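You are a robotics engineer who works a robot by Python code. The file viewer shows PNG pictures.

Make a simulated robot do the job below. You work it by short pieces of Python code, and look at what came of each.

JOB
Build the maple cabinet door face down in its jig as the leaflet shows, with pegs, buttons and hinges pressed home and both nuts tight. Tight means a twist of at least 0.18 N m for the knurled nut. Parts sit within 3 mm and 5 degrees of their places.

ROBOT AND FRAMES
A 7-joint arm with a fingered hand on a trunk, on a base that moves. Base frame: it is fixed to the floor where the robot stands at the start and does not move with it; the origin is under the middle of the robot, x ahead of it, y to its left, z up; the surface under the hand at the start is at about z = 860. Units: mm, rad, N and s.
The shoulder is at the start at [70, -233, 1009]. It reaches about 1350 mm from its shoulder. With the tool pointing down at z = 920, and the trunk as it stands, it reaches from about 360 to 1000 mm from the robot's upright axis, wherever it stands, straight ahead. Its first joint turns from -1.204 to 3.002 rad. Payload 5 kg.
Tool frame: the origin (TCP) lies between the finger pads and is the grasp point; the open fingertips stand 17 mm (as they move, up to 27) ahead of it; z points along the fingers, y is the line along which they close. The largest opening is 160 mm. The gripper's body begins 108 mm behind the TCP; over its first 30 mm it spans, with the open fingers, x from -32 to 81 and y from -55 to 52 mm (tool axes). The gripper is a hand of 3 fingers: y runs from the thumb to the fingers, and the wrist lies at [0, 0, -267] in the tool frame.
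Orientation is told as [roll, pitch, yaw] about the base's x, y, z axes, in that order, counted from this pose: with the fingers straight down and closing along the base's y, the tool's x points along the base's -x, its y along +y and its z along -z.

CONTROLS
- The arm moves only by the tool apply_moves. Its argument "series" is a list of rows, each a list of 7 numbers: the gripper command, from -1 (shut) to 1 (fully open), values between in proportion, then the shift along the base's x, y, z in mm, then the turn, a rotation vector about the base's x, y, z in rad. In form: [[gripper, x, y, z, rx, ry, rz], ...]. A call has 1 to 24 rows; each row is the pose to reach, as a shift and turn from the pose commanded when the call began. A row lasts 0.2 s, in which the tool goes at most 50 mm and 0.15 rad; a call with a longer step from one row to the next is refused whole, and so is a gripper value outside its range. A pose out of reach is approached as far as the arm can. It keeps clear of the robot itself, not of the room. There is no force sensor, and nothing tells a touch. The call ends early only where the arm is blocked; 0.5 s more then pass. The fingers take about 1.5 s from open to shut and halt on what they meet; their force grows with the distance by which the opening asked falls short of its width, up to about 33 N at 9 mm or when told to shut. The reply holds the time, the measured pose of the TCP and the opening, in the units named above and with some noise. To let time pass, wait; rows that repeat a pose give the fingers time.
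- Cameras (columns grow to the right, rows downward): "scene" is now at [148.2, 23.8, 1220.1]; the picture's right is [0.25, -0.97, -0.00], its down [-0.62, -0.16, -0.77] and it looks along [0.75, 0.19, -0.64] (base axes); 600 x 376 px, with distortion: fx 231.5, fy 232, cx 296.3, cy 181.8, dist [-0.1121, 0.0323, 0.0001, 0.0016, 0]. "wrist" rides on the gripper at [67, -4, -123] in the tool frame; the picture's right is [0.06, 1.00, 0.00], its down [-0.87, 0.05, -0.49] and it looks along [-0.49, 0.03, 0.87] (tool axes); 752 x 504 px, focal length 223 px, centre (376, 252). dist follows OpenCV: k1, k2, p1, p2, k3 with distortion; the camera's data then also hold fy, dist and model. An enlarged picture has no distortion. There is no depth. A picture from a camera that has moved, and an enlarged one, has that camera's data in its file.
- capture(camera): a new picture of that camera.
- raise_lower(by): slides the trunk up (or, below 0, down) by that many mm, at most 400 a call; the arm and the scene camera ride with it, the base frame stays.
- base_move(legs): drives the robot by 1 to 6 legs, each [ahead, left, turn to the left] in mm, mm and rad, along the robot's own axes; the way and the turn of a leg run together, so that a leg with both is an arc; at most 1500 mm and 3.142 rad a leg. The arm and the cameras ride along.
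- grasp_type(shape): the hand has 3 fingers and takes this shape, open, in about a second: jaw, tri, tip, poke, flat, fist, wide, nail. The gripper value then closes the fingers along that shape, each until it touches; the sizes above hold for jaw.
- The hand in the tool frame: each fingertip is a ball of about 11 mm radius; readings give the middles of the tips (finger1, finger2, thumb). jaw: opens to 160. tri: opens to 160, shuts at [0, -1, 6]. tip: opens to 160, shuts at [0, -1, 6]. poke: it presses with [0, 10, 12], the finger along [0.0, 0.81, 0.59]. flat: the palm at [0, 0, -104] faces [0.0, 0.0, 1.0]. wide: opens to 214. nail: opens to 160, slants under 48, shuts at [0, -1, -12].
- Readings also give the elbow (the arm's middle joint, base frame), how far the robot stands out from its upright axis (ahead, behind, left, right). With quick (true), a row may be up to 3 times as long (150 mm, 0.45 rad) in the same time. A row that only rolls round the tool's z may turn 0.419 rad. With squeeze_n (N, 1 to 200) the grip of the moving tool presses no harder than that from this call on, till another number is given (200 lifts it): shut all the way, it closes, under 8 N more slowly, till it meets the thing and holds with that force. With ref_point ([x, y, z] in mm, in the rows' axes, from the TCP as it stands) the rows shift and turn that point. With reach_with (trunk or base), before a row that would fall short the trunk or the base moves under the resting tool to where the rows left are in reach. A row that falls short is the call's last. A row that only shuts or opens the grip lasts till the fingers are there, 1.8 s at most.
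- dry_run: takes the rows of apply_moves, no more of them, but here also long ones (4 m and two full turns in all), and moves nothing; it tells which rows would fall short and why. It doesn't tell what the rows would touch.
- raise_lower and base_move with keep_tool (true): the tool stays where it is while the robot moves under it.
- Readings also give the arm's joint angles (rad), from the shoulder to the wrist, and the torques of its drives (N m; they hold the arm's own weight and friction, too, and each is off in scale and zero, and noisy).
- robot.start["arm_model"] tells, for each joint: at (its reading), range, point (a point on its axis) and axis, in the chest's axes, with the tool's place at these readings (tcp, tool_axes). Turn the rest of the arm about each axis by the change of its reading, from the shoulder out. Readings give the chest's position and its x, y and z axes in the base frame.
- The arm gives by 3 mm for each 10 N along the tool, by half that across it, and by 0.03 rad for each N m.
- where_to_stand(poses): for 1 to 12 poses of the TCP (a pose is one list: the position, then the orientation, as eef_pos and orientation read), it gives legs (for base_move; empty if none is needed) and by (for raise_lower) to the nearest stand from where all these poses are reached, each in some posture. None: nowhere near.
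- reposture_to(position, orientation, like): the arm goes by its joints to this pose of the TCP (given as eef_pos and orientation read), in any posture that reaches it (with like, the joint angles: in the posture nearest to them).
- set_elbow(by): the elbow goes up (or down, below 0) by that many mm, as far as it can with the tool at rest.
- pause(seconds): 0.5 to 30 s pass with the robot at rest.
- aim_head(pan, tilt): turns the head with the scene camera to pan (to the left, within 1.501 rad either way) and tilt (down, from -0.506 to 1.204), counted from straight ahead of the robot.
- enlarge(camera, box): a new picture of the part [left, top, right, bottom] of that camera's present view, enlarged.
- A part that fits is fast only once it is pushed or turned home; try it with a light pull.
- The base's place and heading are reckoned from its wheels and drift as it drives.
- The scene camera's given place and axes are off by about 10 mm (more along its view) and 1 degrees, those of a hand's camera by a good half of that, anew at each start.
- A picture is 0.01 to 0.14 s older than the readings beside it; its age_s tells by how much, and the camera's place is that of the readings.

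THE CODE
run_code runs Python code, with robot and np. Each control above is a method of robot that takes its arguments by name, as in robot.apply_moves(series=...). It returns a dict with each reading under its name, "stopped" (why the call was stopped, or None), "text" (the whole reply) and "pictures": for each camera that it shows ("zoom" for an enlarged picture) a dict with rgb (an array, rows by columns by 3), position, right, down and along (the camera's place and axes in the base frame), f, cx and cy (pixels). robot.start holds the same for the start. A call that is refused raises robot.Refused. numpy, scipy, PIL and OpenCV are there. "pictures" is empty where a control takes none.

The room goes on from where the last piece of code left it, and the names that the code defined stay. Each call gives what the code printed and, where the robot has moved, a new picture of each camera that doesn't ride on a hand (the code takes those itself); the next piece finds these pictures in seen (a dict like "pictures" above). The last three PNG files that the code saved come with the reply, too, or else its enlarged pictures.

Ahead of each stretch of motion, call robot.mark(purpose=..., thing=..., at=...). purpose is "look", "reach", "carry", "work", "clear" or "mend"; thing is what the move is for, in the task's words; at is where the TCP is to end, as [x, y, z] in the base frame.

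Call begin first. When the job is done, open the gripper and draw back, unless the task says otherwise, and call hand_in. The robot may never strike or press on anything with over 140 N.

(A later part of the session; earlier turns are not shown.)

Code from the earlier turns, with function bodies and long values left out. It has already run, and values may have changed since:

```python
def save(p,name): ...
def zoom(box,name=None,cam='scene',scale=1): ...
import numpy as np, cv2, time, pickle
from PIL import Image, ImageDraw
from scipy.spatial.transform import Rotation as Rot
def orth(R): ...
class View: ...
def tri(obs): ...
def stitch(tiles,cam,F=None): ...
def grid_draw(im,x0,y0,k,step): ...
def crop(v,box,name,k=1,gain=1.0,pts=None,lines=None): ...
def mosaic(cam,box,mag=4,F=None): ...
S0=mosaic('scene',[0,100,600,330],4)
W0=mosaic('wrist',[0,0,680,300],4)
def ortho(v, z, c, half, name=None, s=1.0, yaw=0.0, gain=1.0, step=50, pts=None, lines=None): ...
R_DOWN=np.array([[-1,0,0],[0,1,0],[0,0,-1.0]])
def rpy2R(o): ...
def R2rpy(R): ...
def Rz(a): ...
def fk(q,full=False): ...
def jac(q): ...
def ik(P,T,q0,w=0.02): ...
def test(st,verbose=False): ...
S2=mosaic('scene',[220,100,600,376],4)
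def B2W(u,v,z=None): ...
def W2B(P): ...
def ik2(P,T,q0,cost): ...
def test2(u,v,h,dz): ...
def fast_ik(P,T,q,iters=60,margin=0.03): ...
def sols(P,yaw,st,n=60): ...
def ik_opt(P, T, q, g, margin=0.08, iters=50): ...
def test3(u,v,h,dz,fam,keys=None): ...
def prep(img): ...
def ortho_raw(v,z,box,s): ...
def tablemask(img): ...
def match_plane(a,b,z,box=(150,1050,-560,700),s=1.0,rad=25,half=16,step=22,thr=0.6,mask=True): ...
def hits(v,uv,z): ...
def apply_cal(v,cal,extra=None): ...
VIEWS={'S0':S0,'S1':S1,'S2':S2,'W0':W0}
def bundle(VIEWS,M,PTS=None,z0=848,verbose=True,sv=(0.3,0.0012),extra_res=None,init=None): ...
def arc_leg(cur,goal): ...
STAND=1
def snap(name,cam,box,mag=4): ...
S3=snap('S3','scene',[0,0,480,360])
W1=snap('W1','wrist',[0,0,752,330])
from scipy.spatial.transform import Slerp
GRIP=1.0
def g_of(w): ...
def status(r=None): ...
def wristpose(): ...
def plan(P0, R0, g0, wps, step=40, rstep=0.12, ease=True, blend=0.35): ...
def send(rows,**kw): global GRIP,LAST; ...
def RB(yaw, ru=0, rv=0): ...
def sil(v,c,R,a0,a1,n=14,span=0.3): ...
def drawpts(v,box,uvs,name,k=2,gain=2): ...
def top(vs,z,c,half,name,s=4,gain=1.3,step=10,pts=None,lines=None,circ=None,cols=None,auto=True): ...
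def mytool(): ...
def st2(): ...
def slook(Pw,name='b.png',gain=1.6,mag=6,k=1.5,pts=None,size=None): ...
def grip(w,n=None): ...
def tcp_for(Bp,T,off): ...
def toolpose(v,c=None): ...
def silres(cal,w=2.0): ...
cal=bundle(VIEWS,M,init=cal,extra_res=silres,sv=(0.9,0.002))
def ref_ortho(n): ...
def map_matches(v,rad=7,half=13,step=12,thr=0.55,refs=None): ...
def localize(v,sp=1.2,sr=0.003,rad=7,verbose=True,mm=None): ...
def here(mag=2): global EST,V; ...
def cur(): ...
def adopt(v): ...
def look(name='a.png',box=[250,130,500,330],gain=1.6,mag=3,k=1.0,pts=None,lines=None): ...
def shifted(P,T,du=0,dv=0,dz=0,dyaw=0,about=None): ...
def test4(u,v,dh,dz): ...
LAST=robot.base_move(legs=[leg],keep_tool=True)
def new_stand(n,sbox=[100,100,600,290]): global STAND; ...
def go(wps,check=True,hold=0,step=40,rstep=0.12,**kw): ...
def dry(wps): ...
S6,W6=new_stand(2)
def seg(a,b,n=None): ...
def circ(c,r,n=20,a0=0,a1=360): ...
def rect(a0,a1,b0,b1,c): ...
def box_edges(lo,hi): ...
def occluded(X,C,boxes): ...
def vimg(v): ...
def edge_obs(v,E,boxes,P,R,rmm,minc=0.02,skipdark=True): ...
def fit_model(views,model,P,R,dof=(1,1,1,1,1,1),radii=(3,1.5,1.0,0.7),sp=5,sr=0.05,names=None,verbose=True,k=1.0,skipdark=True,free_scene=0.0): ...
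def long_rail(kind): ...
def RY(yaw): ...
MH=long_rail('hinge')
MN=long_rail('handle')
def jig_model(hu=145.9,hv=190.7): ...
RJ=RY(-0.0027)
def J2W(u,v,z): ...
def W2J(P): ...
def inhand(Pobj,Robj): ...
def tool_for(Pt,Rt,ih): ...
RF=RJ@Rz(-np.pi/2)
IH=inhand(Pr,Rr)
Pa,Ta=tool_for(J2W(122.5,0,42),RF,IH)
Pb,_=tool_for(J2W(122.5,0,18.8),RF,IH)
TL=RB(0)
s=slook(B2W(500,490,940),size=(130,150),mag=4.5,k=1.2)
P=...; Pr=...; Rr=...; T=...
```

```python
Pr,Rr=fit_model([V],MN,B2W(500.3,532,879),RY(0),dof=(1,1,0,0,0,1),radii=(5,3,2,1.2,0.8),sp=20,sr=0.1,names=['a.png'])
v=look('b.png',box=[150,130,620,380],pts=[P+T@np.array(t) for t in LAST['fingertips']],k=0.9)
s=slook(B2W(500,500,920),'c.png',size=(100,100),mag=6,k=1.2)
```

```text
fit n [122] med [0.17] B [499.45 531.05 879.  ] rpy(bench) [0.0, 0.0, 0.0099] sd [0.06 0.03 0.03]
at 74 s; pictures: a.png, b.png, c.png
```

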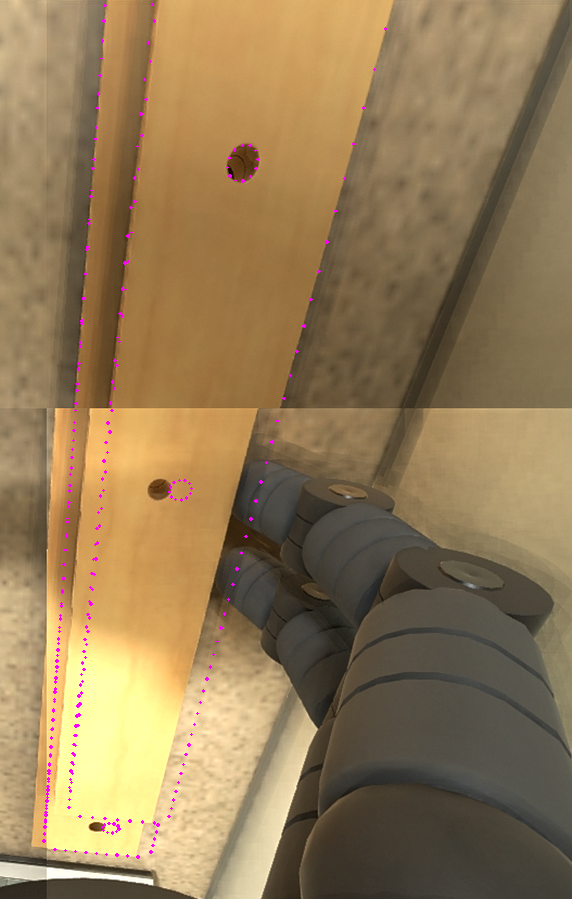

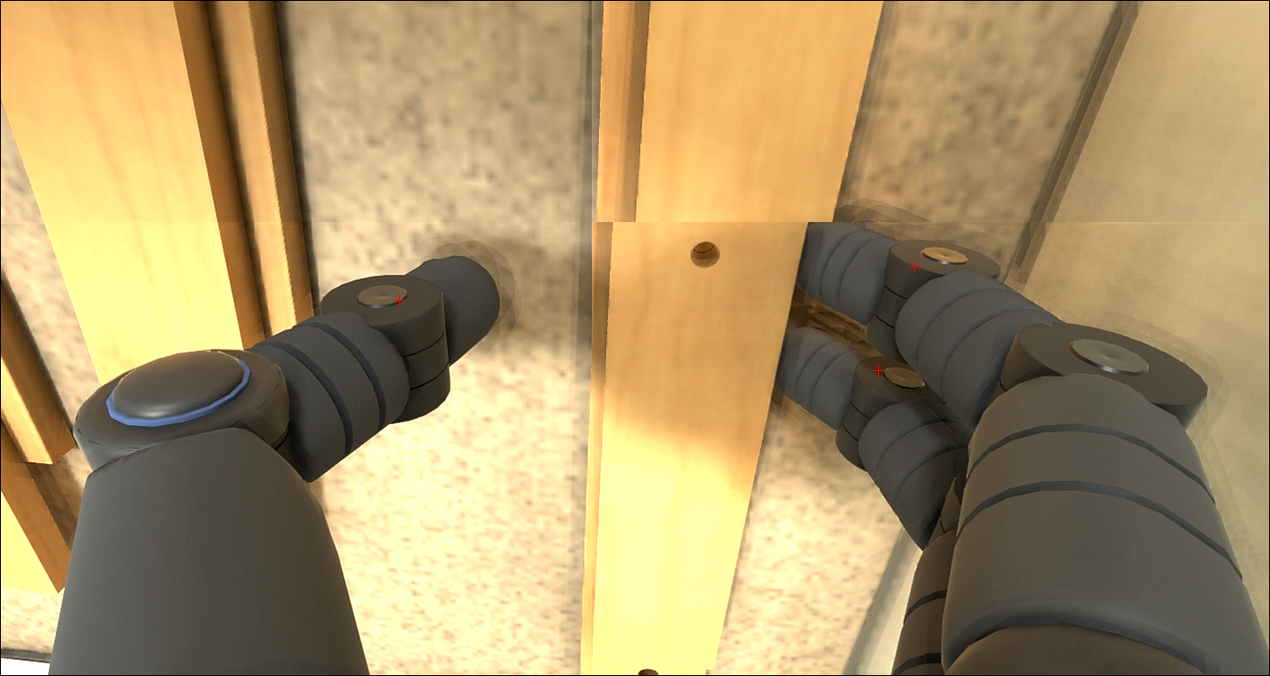

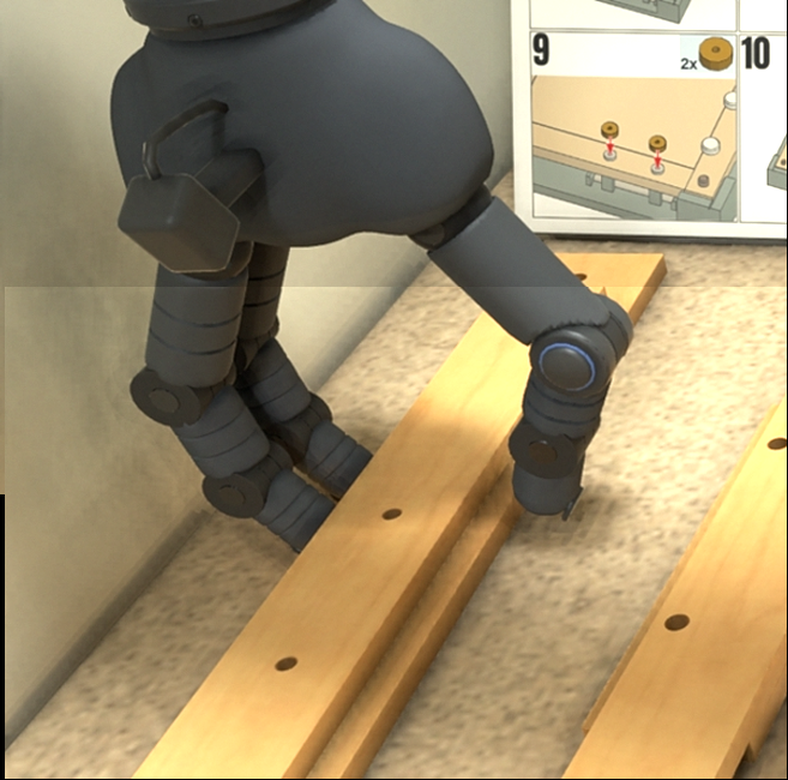

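```python
send([[-1,0,0,0,0,0,0]],squeeze_n=12); status()
time.sleep(3)
here(); P,T=cur()
print([W2B(P+T@np.array(t)) for t in LAST['fingertips']])
yy=np.mean([t[1] for t in LAST['fingertips'][:2]])
Pr,Rr=fit_model([V],MN,B2W(500.3,W2B(P)[1]+yy-33,879),RY(0),dof=(1,1,0,0,0,1),radii=(6,4,2,1.2,0.8),sp=20,sr=0.1,names=['a.png'])
v=look('b.png',box=[200,130,560,380],pts=[P+T@np.array(t) for t in LAST['fingertips']])
s=slook(B2W(500,500,910),'c.png',size=(100,62),mag=6,k=1.5)
```

```text
t 75.8 B [500.62 491.81 884.1 ] rpy [-0.068, -0.001] yaw-th -0.003 w 44.0 q [ 2.38 -0.21 -2.02  1.6  -0.98  0.78  1.84] elbowB [ 339.  120. 1390.] stop None
   tips [[15.6, 45.1, 5.6], [-14.8, 44.9, 6.4], [-0.1, -18.9, 4.4]] tq [50.1, 18.87, 14.87, -12.36, 0.04, -0.07, 0.02] chest z 1008.1
   loc n=45 med 0.12 adj [-0.58 -0.6   1.07  0.57  2.26 -0.88] sd [0.14 0.38 0.24 2.18 0.89 0.5 ]
   HERE B [500.62 493.58 884.1 ] tilt [-69.3   1.3] yaw-th 0.0023
[array([484.91, 538.15, 875.41]), array([515.31, 537.96, 874.59]), array([500.76, 474.42, 881.02])]
   fit n [167] med [0.06] B [499.59 506.59 879.  ] rpy(bench) [0.0, 0.0, 0.01] sd [0.05 0.02 0.02]
at 76 s; pictures: scene, a.png, b.png, c.png
```

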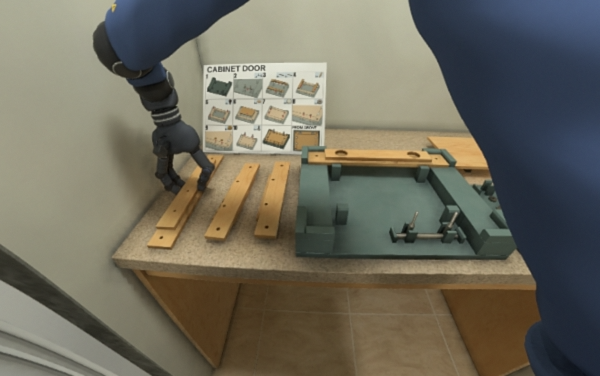

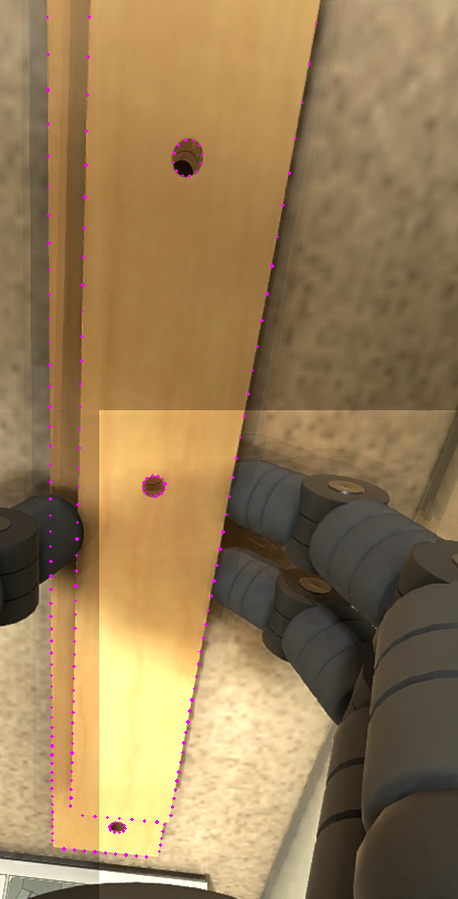

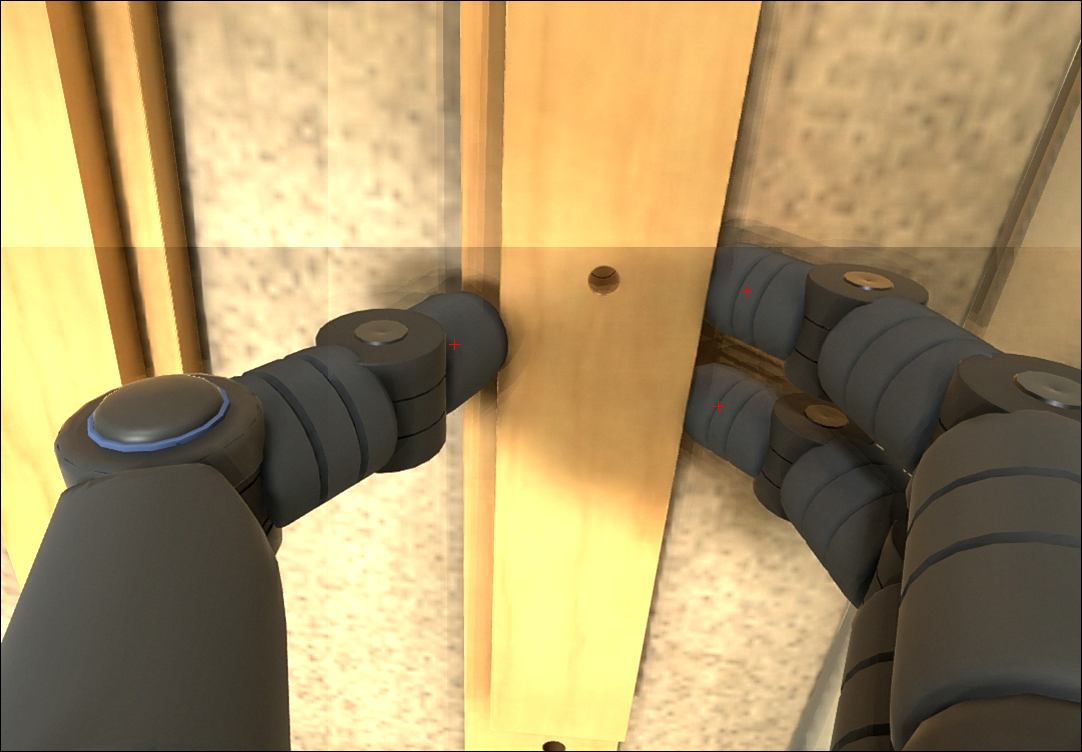

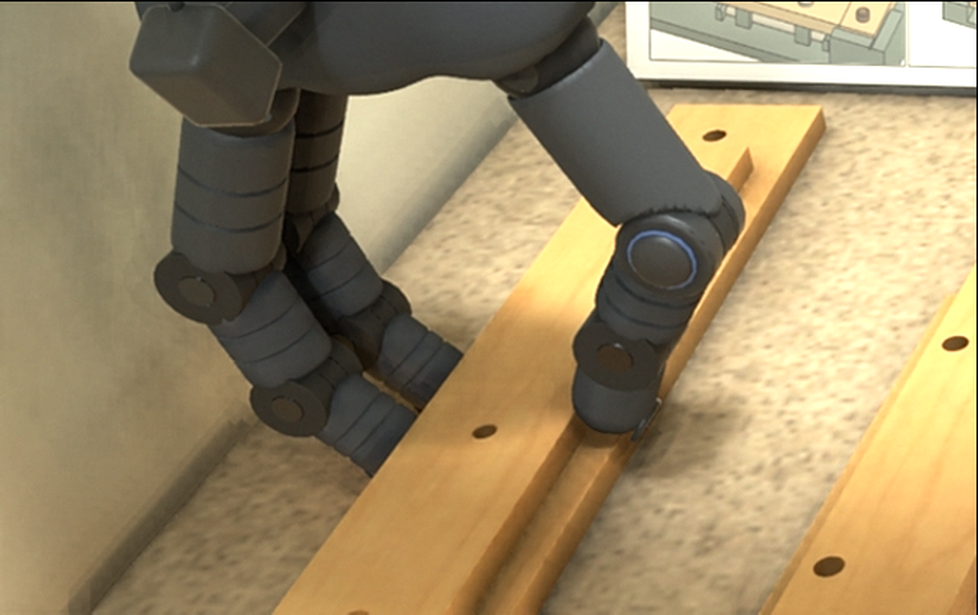

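```python
robot.mark(purpose='carry',thing='handle rail',at=[*map(float,B2W(362,1,937))])
IH=inhand(Pr,Rr)
go([(P+B2W(0,-1,8),T,-1,4),(P+B2W(-3,-8,30),T,-1,11)])
here(); P,T=cur()
s=slook(P,None,size=(130,110),mag=4.5)
Pr,Rr=fit_model([V,s],MN,P+T@IH[0],T@IH[1],radii=(3,2,1.2,0.8),sr=0.1,names=['a.png','b.png'])
print('in tool',IH[0],T.T@(Pr-P))
RN=RJ@Rz(np.pi/2)
top([(W6,948),(S6,948)],0,(350,-53),(20,55),'c.png',8,cols=1)
```

```text
t 77.3 B [497.24 482.21 913.2 ] rpy [-0.068, -0.002] yaw-th -0.006 w 43.0 q [ 2.42 -0.19 -2.01  1.61 -0.98  0.82  1.83] elbowB [ 322.  108. 1409.] stop None
   tips [[15.9, 43.9, 6.5], [-14.7, 44.2, 5.6], [-0.1, -18.9, 4.4]] tq [50.01, 20.5, 14.95, -14.83, 0.0, -0.21, -0.02] chest z 1008.0
   loc n=51 med 0.11 adj [ 0.14 -0.66  0.75  0.38  1.9  -0.06] sd [0.19 0.15 0.26 0.42 0.99 0.37]
   HERE B [497.75 485.8  914.28] tilt [-66.   -0.5] yaw-th 0.0025
   fit n [162, 233] med [0.14, 0.43] B [496.85 498.42 909.48] rpy(bench) [0.0096, -0.0019, 0.0101] sd [0.05 0.02 0.05 0.19 0.03 0.02]
in tool [ 1.   13.33  4.19] [ 0.87 12.91  3.96]
at 77 s; pictures: scene, a.png, b.png, c.png
```

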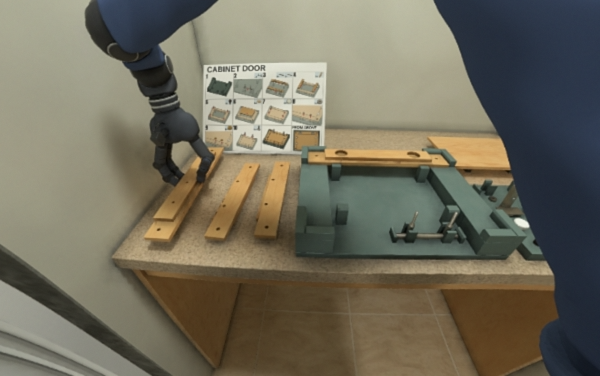

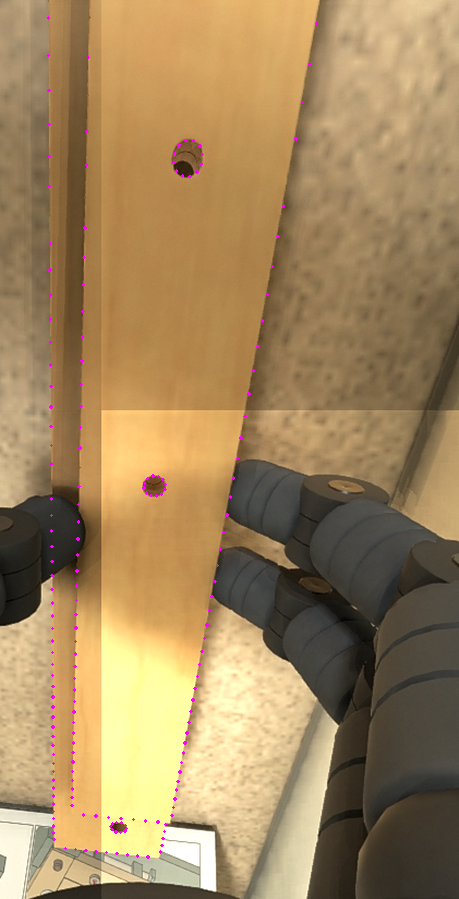

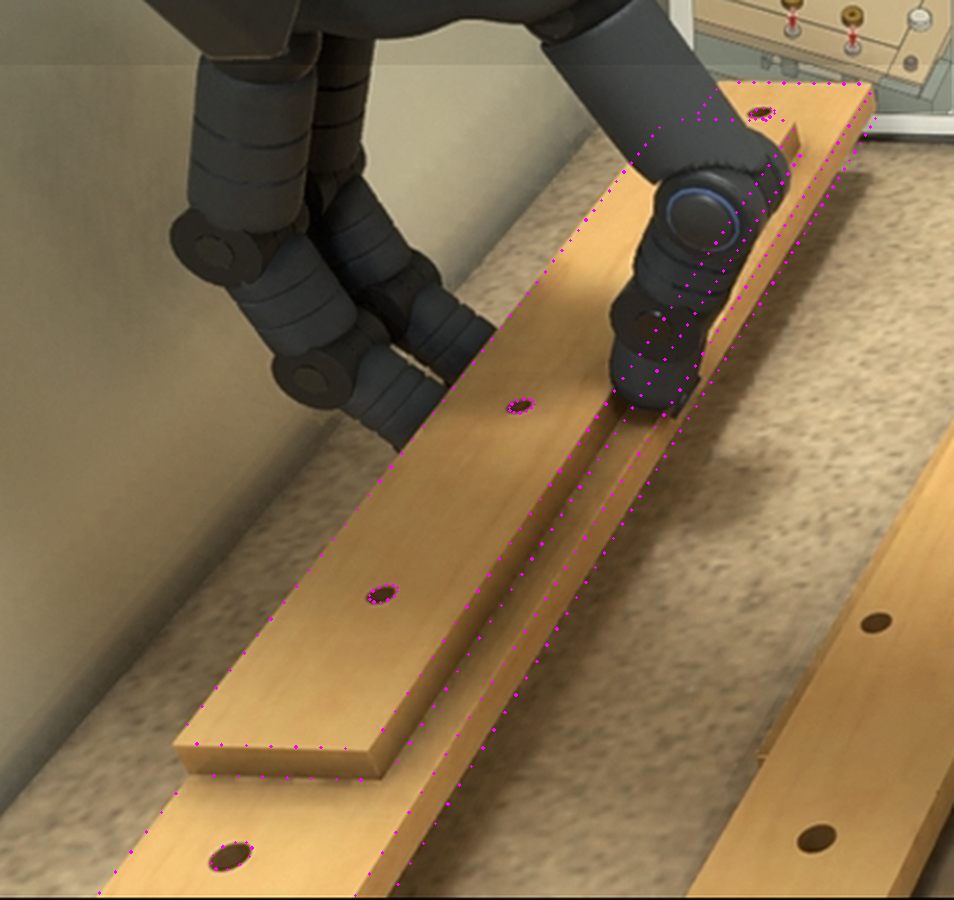

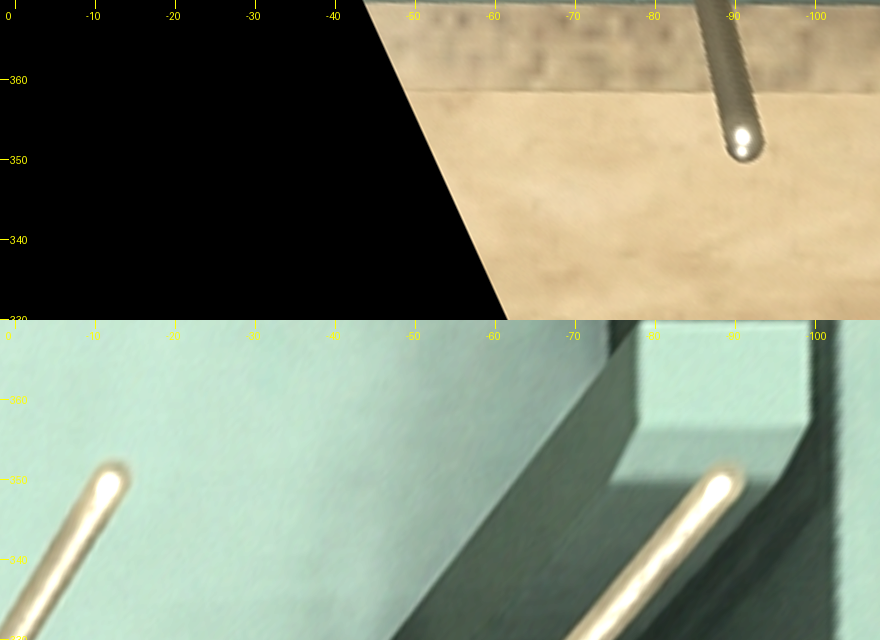

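```python
IH=inhand(Pr,Rr)
import inspect
def loc_scene(v,verbose=True):
    apply_cal(v,cal); z=cal['z']; ms=[]
    for n in ('S3','S0','W1'):
        m=match_plane(v,VIEWS[n],z,rad=6,thr=0.6,step=20)
        if len(m): ms.append(np.c_[m[:,:2],hits(VIEWS[n],m[:,2:],z)[:,:2]])
    return localize(v,mm=np.vstack(ms) if ms else np.zeros((0,4)),verbose=verbose,sp=1.0,sr=0.002)
def scene_full(box=[100,100,600,290],mag=3):
    v=mosaic('scene',box,mag); v.stand=STAND; return loc_scene(v)
localize(W6); loc_scene(S6)
top([(W6,948),(S6,948)],0,(350,-53),(20,55),'c.png',8,cols=1,pts=[W2B(J2W(-122.5,-16.5,0)),W2B(J2W(-122.5,-93.3,0))])
```

```text
loc n=638 med 0.10 adj [ 0.59  0.37 -0.08  1.6  -0.77  0.63] sd [0.08 0.11 0.08 0.19 0.16 0.16]
   loc n=640 med 0.19 adj [ 0.26 -0.72 -0.3  -0.11  0.17 -0.08] sd [0.09 0.18 0.12 0.11 0.14 0.18]
at 77 s; pictures: c.png
```

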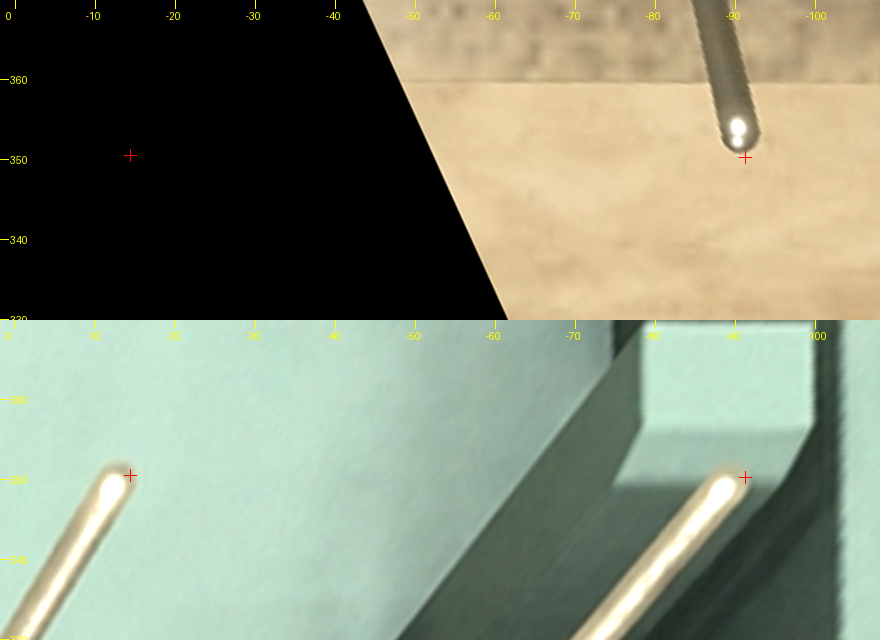

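```python
Pp,Tp=tool_for(J2W(-121.7,0,62),RN,IH); print(W2B(Pp))
P,T=cur()
def Tmix(f): return Slerp([0,1],Rot.from_matrix([T,Tp]))([f])[0].as_matrix()
go([(B2W(490,460,965),T,-1,20),(B2W(470,340,1005),Tmix(0.15),-1,35),(B2W(400,70,1005),Tmix(0.9),-1,35),(Pp+[0,0,14],Tp,-1,25),(Pp,Tp,-1,10)],rstep=0.11)
here(); P,T=cur()
s=slook(J2W(-122,0,30),None,size=(240,80),mag=5)
Pr,Rr=fit_model([V,s],MN,P+T@IH[0],T@IH[1],radii=(3,2,1.2,0.8),sr=0.1,names=['a.png','b.png'])
print('in tool',T.T@(Pr-P),'jig',W2J(Pr),Rot.from_matrix(RN.T@Rr).as_rotvec()*1000)
```

```text
[363.88   2.83 979.92]
t 83.0 B [362.53   3.06 976.9 ] rpy [-0.078, -0.002] yaw-th 1.552 w 42.8 q [ 2.72  0.74 -2.08  2.41 -1.19  0.7   0.04] elbowB [ 142. -388. 1399.] stop None
   tips [[15.9, 43.9, 6.5], [-14.7, 44.2, 5.6], [-0.1, -18.9, 4.4]] tq [31.37, -16.17, 16.28, -13.93, 0.19, -0.34, 0.01] chest z 1008.8
   loc n=142 med 0.08 adj [-0.63 -1.21  0.05  0.63  1.54  0.42] sd [0.15 0.13 0.12 0.27 0.22 0.23]
   HERE B [363.5    4.97 977.22] tilt [-76.7  -1.7] yaw-th 1.5595
   fit n [159, 146] med [0.13, 0.16] B [350.94   4.42 971.88] rpy(bench) [-0.0015, -0.0101, 1.5677] sd [0.05 0.02 0.04 0.16 0.03 0.02]
in tool [ 0.7  12.92  4.36] jig [-122.06    2.34   58.88] [ -1.54 -10.15  -0.43]
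at 83 s; pictures: scene, a.png, b.png
```

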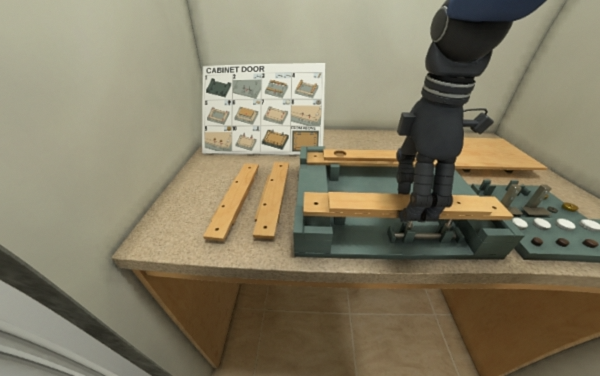

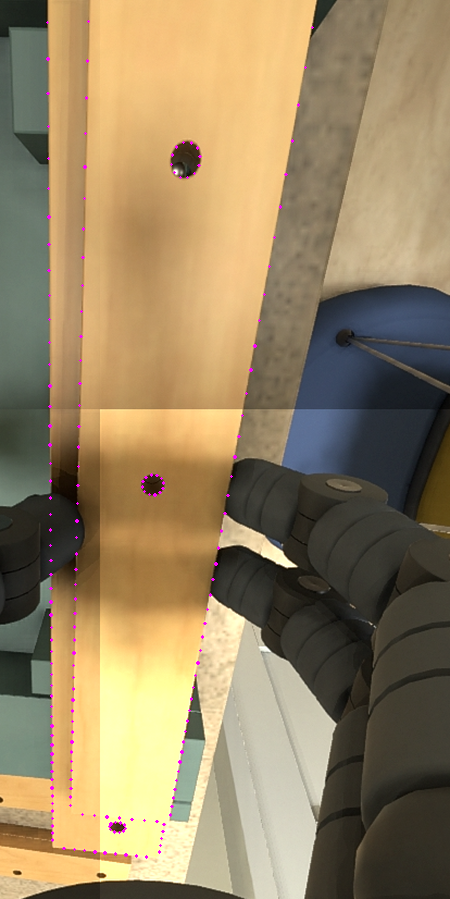

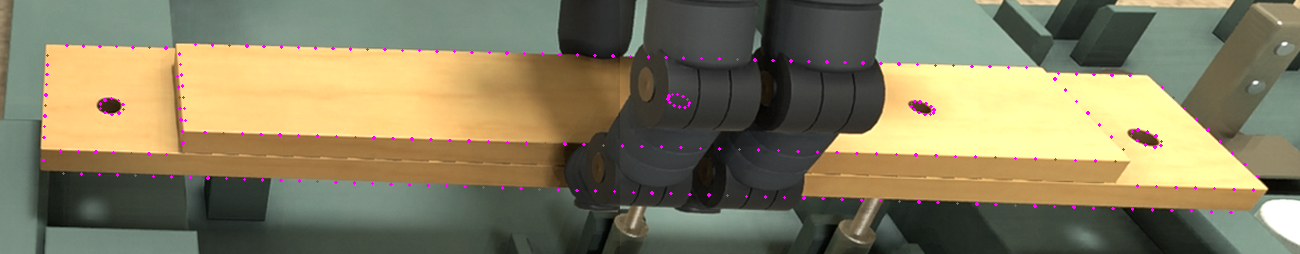

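```python
IH=inhand(Pr,Rr)
def track(model,Rn,pw,size=(240,80),show=True,radii=(3,2,1.2,0.8)):
    global Pr,Rr,s
    here(); P,T=cur()
    s=slook(pw,None,size=size,mag=5)
    Pr,Rr=fit_model([V,s],model,P+T@IH[0],T@IH[1],radii=radii,sr=0.1,names=['a.png','b.png'] if show else None)
    print('in tool',IH[0],'->',T.T@(Pr-P),'jig',W2J(Pr),Rot.from_matrix(Rn.T@Rr).as_rotvec()*1000)
Pa,Ta=tool_for(J2W(-121.9,0.1,57.5),RN,IH); Pb,_=tool_for(J2W(-122.1,0.1,45),RN,IH)
go([(Pa,Ta,-1,1.5),(Pb,Ta,-1,4)])
track(MN,RN,J2W(-122,0,30))
```

```text
t 84.5 B [361.1   -2.39 964.9 ] rpy [-0.08, 0.005] yaw-th 1.551 w 42.8 q [ 2.72  0.75 -2.09  2.42 -1.18  0.68  0.05] elbowB [ 146. -389. 1395.] stop None
   tips [[15.9, 43.9, 6.5], [-14.7, 44.2, 5.6], [-0.1, -18.9, 4.4]] tq [32.1, -15.72, 16.21, -12.89, 0.06, -0.31, 0.04] chest z 1008.4
   loc n=86 med 0.06 adj [-0.84  0.38  1.14 -1.49  0.68 -0.3 ] sd [0.15 0.16 0.14 0.4  0.26 0.24]
   HERE B [363.18   0.8  964.29] tilt [-76.6   4.4] yaw-th 1.5596
   fit n [160, 137] med [0.11, 0.1] B [350.61   0.24 958.99] rpy(bench) [-0.0019, -0.0015, 1.5675] sd [0.05 0.02 0.04 0.16 0.03 0.02]
in tool [ 0.7  12.92  4.36] -> [ 0.67 12.94  4.33] jig [-122.39   -1.84   45.99] [-1.88 -1.52 -0.56]
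at 85 s; pictures: scene, a.png, b.png
```

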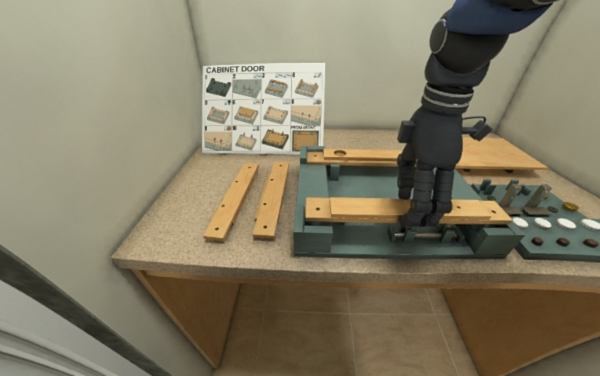

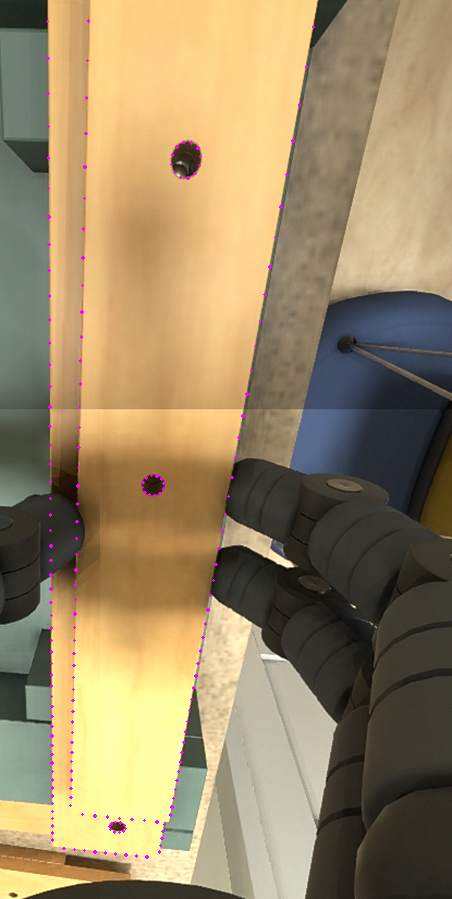

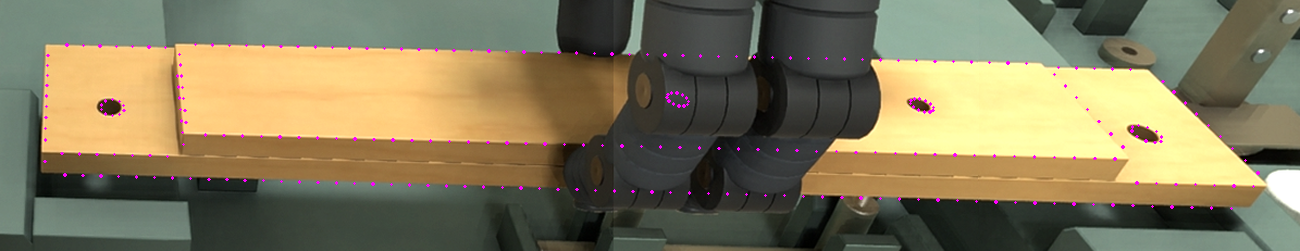

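```python
IH=inhand(Pr,Rr)
Pa,Ta=tool_for(J2W(-122.4,-0.2,43),RN,IH); Pb,_=tool_for(J2W(-122.4,-0.2,19.0),RN,IH)
go([(Pa,Ta,-1,3),(Pb,Ta,-1,5)])
track(MN,RN,J2W(-122,0,10))
```

```text
t 86.2 B [361.42   1.1  937.7 ] rpy [-0.08, 0.005] yaw-th 1.551 w 42.8 q [ 2.63  0.76 -2.04  2.45 -1.21  0.62  0.08] elbowB [ 175. -397. 1376.] stop None
   tips [[15.9, 43.9, 6.5], [-14.7, 44.2, 5.6], [-0.1, -18.9, 4.4]] tq [34.23, -15.72, 16.38, -11.8, 0.09, -0.37, -0.01] chest z 1008.9
   loc n=14 med 0.05 adj [-0.47 -0.44  0.8  -1.63  1.62 -0.33] sd [0.44 0.39 0.34 1.6  1.27 0.29]
   HERE B [363.78   2.52 938.3 ] tilt [-76.1   5.2] yaw-th 1.5591
   fit n [161, 162] med [0.1, 0.09] B [351.1    2.58 932.85] rpy(bench) [-0.0035, -0.0004, 1.5671] sd [0.06 0.02 0.04 0.17 0.03 0.02]
in tool [ 0.67 12.94  4.33] -> [ 0.06 13.05  4.47] jig [-121.9     0.5    19.85] [-3.53 -0.43 -1.01]
at 86 s; pictures: scene, a.png, b.png
```

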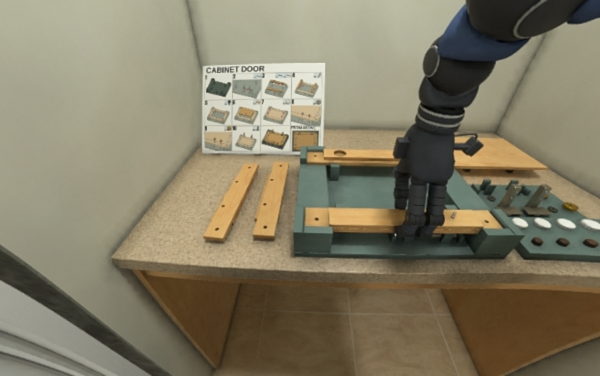

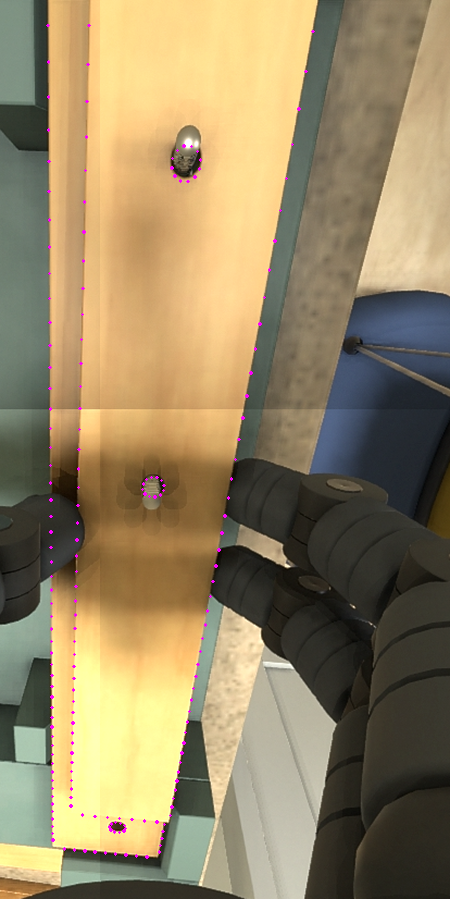

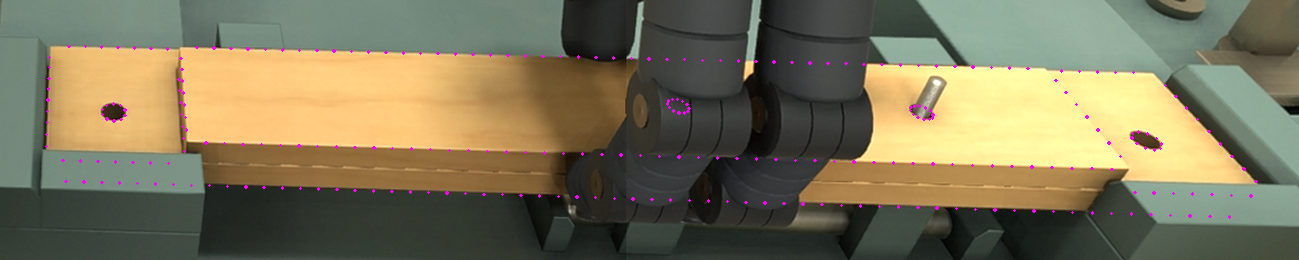

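```python
def short_rail(h=89.5):
    b1=((-145,-22.5,-10),(145,22.5,0)); b2=((-h,-32.5,-19.5),(h,22.5,-10))
    E=[rect(-145,145,-22.5,22.5,0),seg((-145,-22.5,-10),(145,-22.5,-10)),seg((-145,-22.5,-10),(-145,22.5,-10)),seg((145,-22.5,-10),(145,22.5,-10)),
       seg((-h,-32.5,-10),(h,-32.5,-10)),seg((-h,-32.5,-10),(-h,-22.5,-10)),seg((h,-32.5,-10),(h,-22.5,-10)),
       circ((122.5,0,0),4.1,12),circ((-122.5,0,0),4.1,12),circ((50,-15.7,0),4,12),circ((-50,-15.7,0),4,12)]
    return np.vstack(E),[b1,b2]
MS=short_rail()
PA,RA=fit_model([W0,W1,S0,S2,S3,S6],MS,B2W(490,273.5,879),RY(np.pi-0.028),names=[None,'a.png'])
PB,RB_=fit_model([W0,W1,S0,S2,S3,S6],MS,B2W(479,371.5,879),RY(np.pi-0.071),names=[None,None,None,'b.png'])
top([(W1,869),(S2,869),(S6,869)],0,(490,325),(120,90),'c.png',2.7,cols=3,step=20)
```

```text
fit n [99, 107, 148, 171, 171, 184] med [0.08, 0.06, 0.18, 0.07, 0.09, 0.06] B [490.17 273.57 879.11] rpy(bench) [0.0042, -0.001, 3.1164] sd [0.03 0.02 0.05 0.08 0.03 0.02]
   fit n [98, 75, 139, 170, 168, 176] med [0.08, 0.07, 0.11, 0.09, 0.07, 0.07] B [478.89 371.39 879.22] rpy(bench) [0.0018, -0.0013, 3.0714] sd [0.03 0.03 0.04 0.07 0.03 0.03]
at 86 s; pictures: a.png, b.png, c.png
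```

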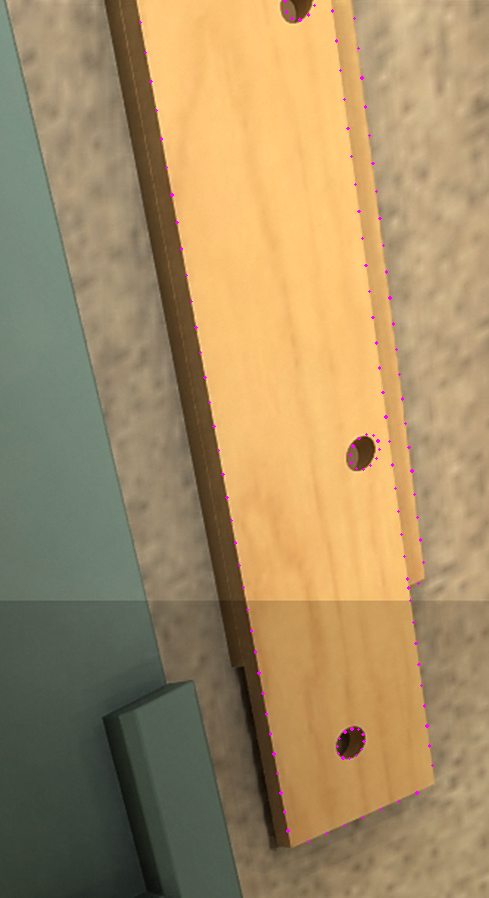

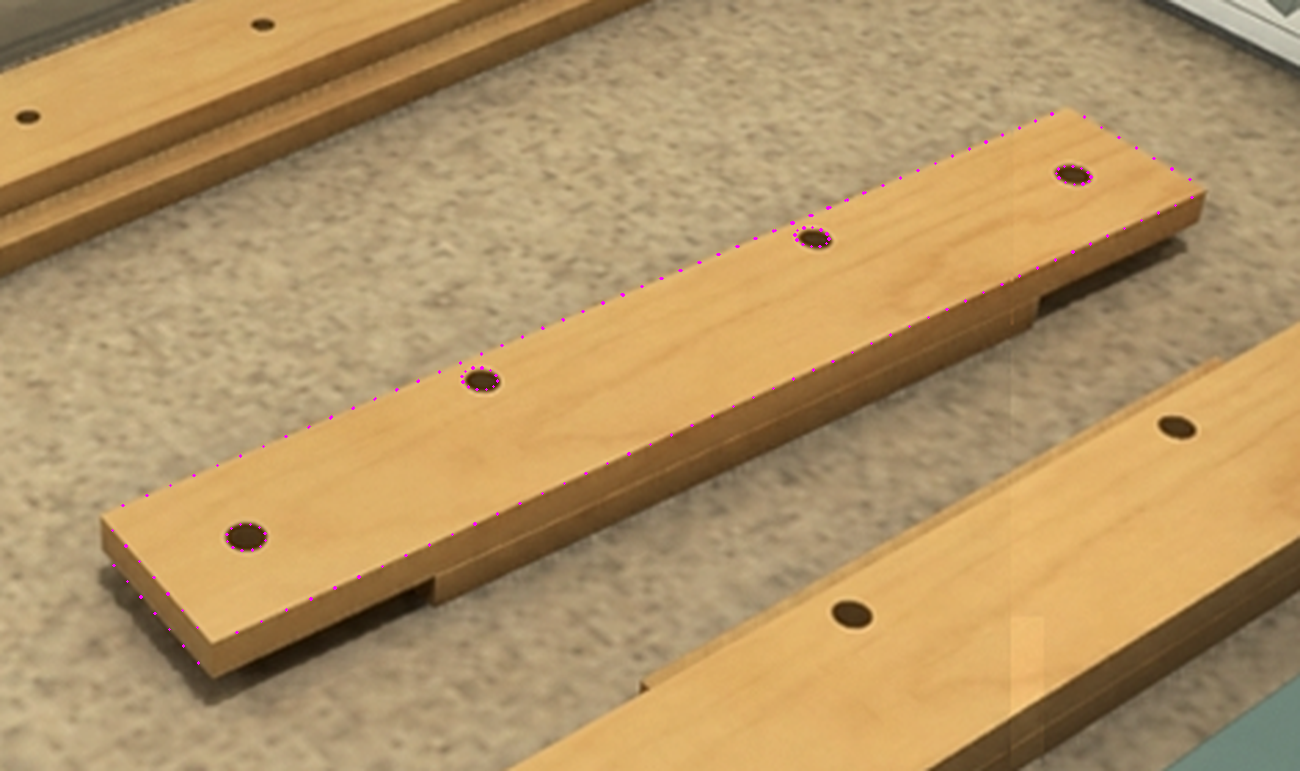

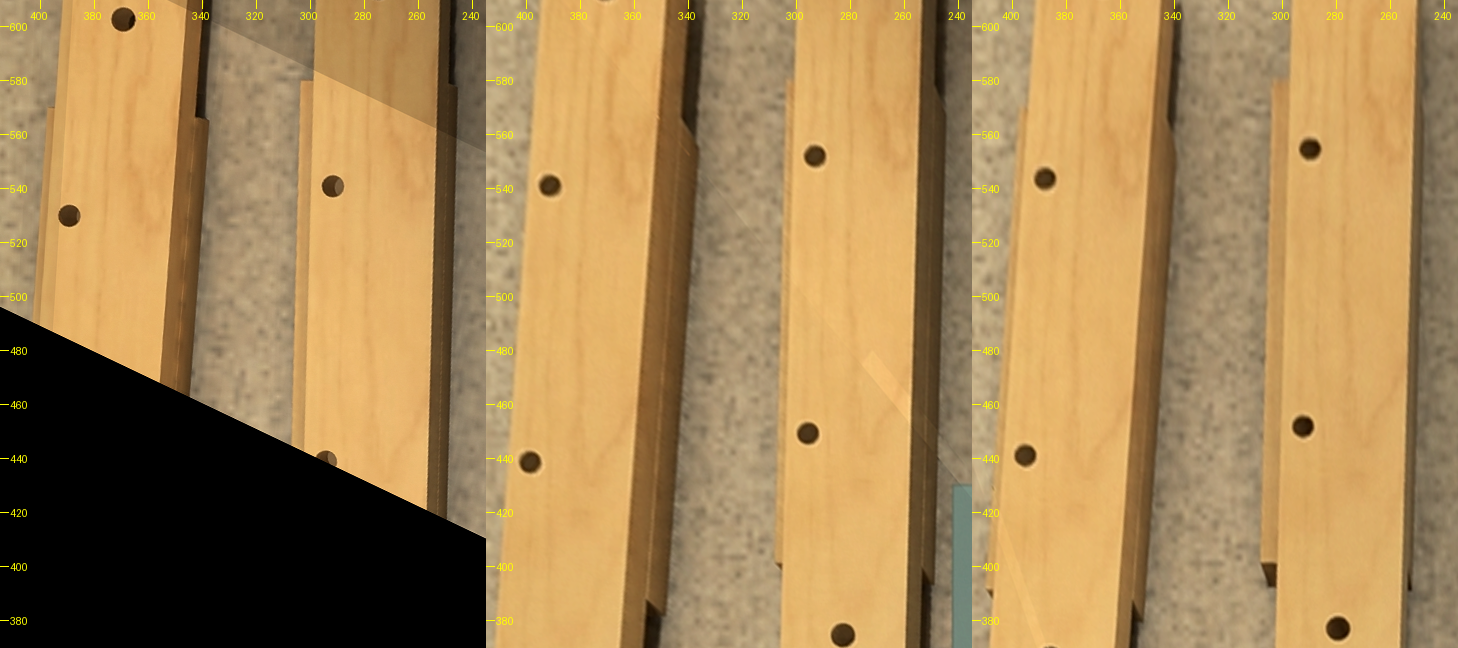

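```python
def short_rail(h=89.5):
    b1=((-145,-22.5,-10),(145,22.5,0)); b2=((-h,-32.5,-19.5),(h,22.5,-10))
    E=[rect(-145,145,-22.5,22.5,0),seg((-145,-22.5,-10),(145,-22.5,-10)),seg((-145,-22.5,-10),(-145,22.5,-10)),seg((145,-22.5,-10),(145,22.5,-10)),
       seg((-h,-32.5,-10),(h,-32.5,-10)),seg((-h,-32.5,-10),(-h,-22.5,-10)),seg((h,-32.5,-10),(h,-22.5,-10)),
       circ((122.5,0,0),4.1,12),circ((-122.5,0,0),4.1,12),circ((50,-14.5,0),4,12),circ((-50,-14.5,0),4,12)]
    return np.vstack(E),[b1,b2]
MS=short_rail()
def flat(R): return Rz(np.arctan2(R[1,0],R[0,0]))
TGR=Rot.from_rotvec([-0.075,0,0]).as_matrix()@R_DOWN
P,T=cur()
robot.mark(purpose='carry',thing='handle rail',at=[*map(float,P+B2W(-1.5,0,0))])
go([(P+B2W(-1.5,0,0.3),T,-1,1)])
robot.mark(purpose='clear',thing='handle rail',at=[*map(float,P+[0,0,45])])
send([[g_of(70),0,0,0,0,0,0]])
RBf=flat(RB_); TB=RBf@TGR; PBg=PB+RBf@np.array([0,-3,4.0]); PBg[2]=883.0
robot.mark(purpose='reach',thing='short rail',at=[*map(float,PBg)])
P,T=cur()
Tm=lambda a,b,f:Slerp([0,1],Rot.from_matrix([a,b]))([f])[0].as_matrix()
go([(P+[0,0,42],T,g_of(70),20),(B2W(410,140,1000),Tm(T,TB,0.45),g_of(68)),(B2W(470,340,985),Tm(T,TB,0.95),g_of(66)),(PBg+[0,0,35],TB,g_of(66),22)],rstep=0.14,hold=1)
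here(); P,T=cur()
top([(V,879)],0,(480,350),(150,110),'a.png',3,step=20,pts=[W2B(P+T@np.array(t)) for t in LAST['fingertips']])
```

```text
t 86.8 B [361.14   0.54 939.2 ] rpy [-0.08, 0.005] yaw-th 1.551 w 42.8 q [ 2.63  0.77 -2.04  2.46 -1.21  0.62  0.08] elbowB [ 174. -395. 1375.] stop None
   tips [[15.9, 43.9, 6.5], [-14.7, 44.2, 5.6], [-0.1, -18.9, 4.4]] tq [32.93, -15.49, 16.65, -11.68, 0.19, 0.04, 0.0] chest z 1008.9
t 92.4 B [479.47 372.63 917.5 ] rpy [-0.071, 0.005] yaw-th -3.219 w 66.4 q [ 2.41  0.1  -1.97  1.91 -0.91  0.65 -1.18] elbowB [ 336.  -57. 1415.] stop None
   tips [[15.3, 44.1, 6.9], [-14.8, 43.4, 7.5], [0.5, -44.3, 5.0]] tq [49.33, 9.4, 18.2, -12.13, 0.5, -0.24, -0.08] chest z 1008.8
   loc n=138 med 0.13 adj [ 0.37 -1.26 -0.02 -2.13 -1.69 -1.77] sd [0.15 0.15 0.13 0.53 0.65 0.36]
   HERE B [478.27 374.4  918.4 ] tilt [-70.4   6. ] yaw-th -3.2132
at 92 s; pictures: scene, a.png
```

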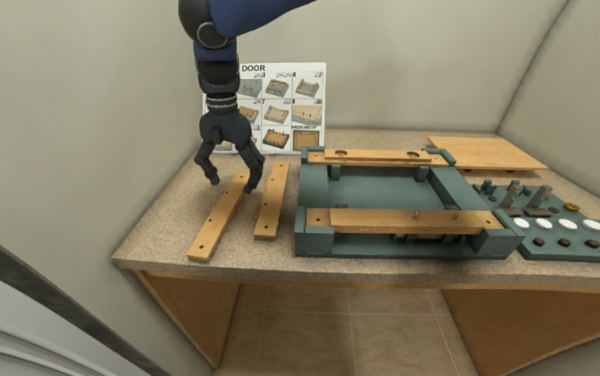

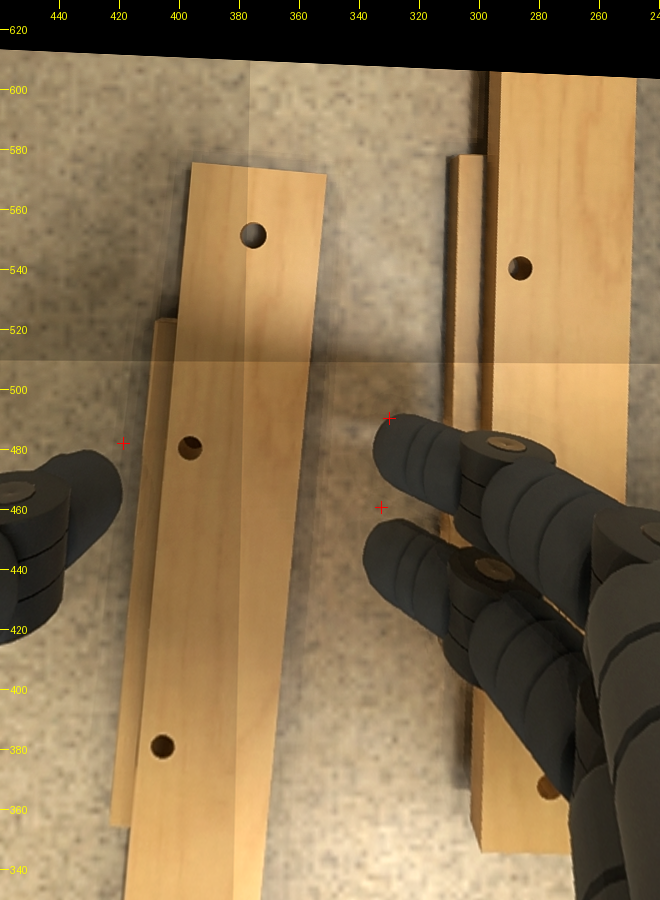

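```python
SF=scene_full([100,120,600,290],4)
PB,RB_=fit_model([V,SF],MS,B2W(429.5,386.5,879),RY(np.pi-0.09),radii=(4,2,1.2,0.8),names=['a.png'])
PA,RA=fit_model([V,SF],MS,PA,RA)
for Mo,Rn,u in ((MH,RF,122.5),(MN,RN,-122.5)):
    p_,r_=fit_model([SF],Mo,J2W(u,0,19.9),Rn,dof=(1,1,0,0,0,1),radii=(2,1.2,0.8)); print(W2J(p_))
Image.fromarray(SF.img).resize((SF.img.shape[1]*2//3,SF.img.shape[0]*2//3),Image.LANCZOS).save('b.png')
```

```text
loc n=365 med 0.12 adj [ 0.46 -1.19  0.1   0.19  0.67  0.35] sd [0.09 0.17 0.12 0.1  0.12 0.16]
   fit n [175, 168] med [0.08, 0.09] B [429.64 386.7  879.07] rpy(bench) [0.0023, -0.0003, 3.0502] sd [0.04 0.02 0.05 0.18 0.05 0.02]
   fit n [124, 177] med [0.04, 0.09] B [490.31 273.46 879.21] rpy(bench) [0.0023, 0.0001, 3.1154] sd [0.05 0.02 0.04 0.15 0.04 0.02]
   fit n [338] med [0.25] B [595.87   1.87 932.9 ] rpy(bench) [0.0, 0.0, -1.575] sd [0.07 0.07 0.07]
[122.87   0.45  19.9 ]
   fit n [207] med [0.13] B [350.25   1.55 932.9 ] rpy(bench) [0.0, 0.0, 1.57] sd [0.06 0.05 0.05]
[-122.75   -0.53   19.9 ]
at 92 s; pictures: a.png, b.png
```

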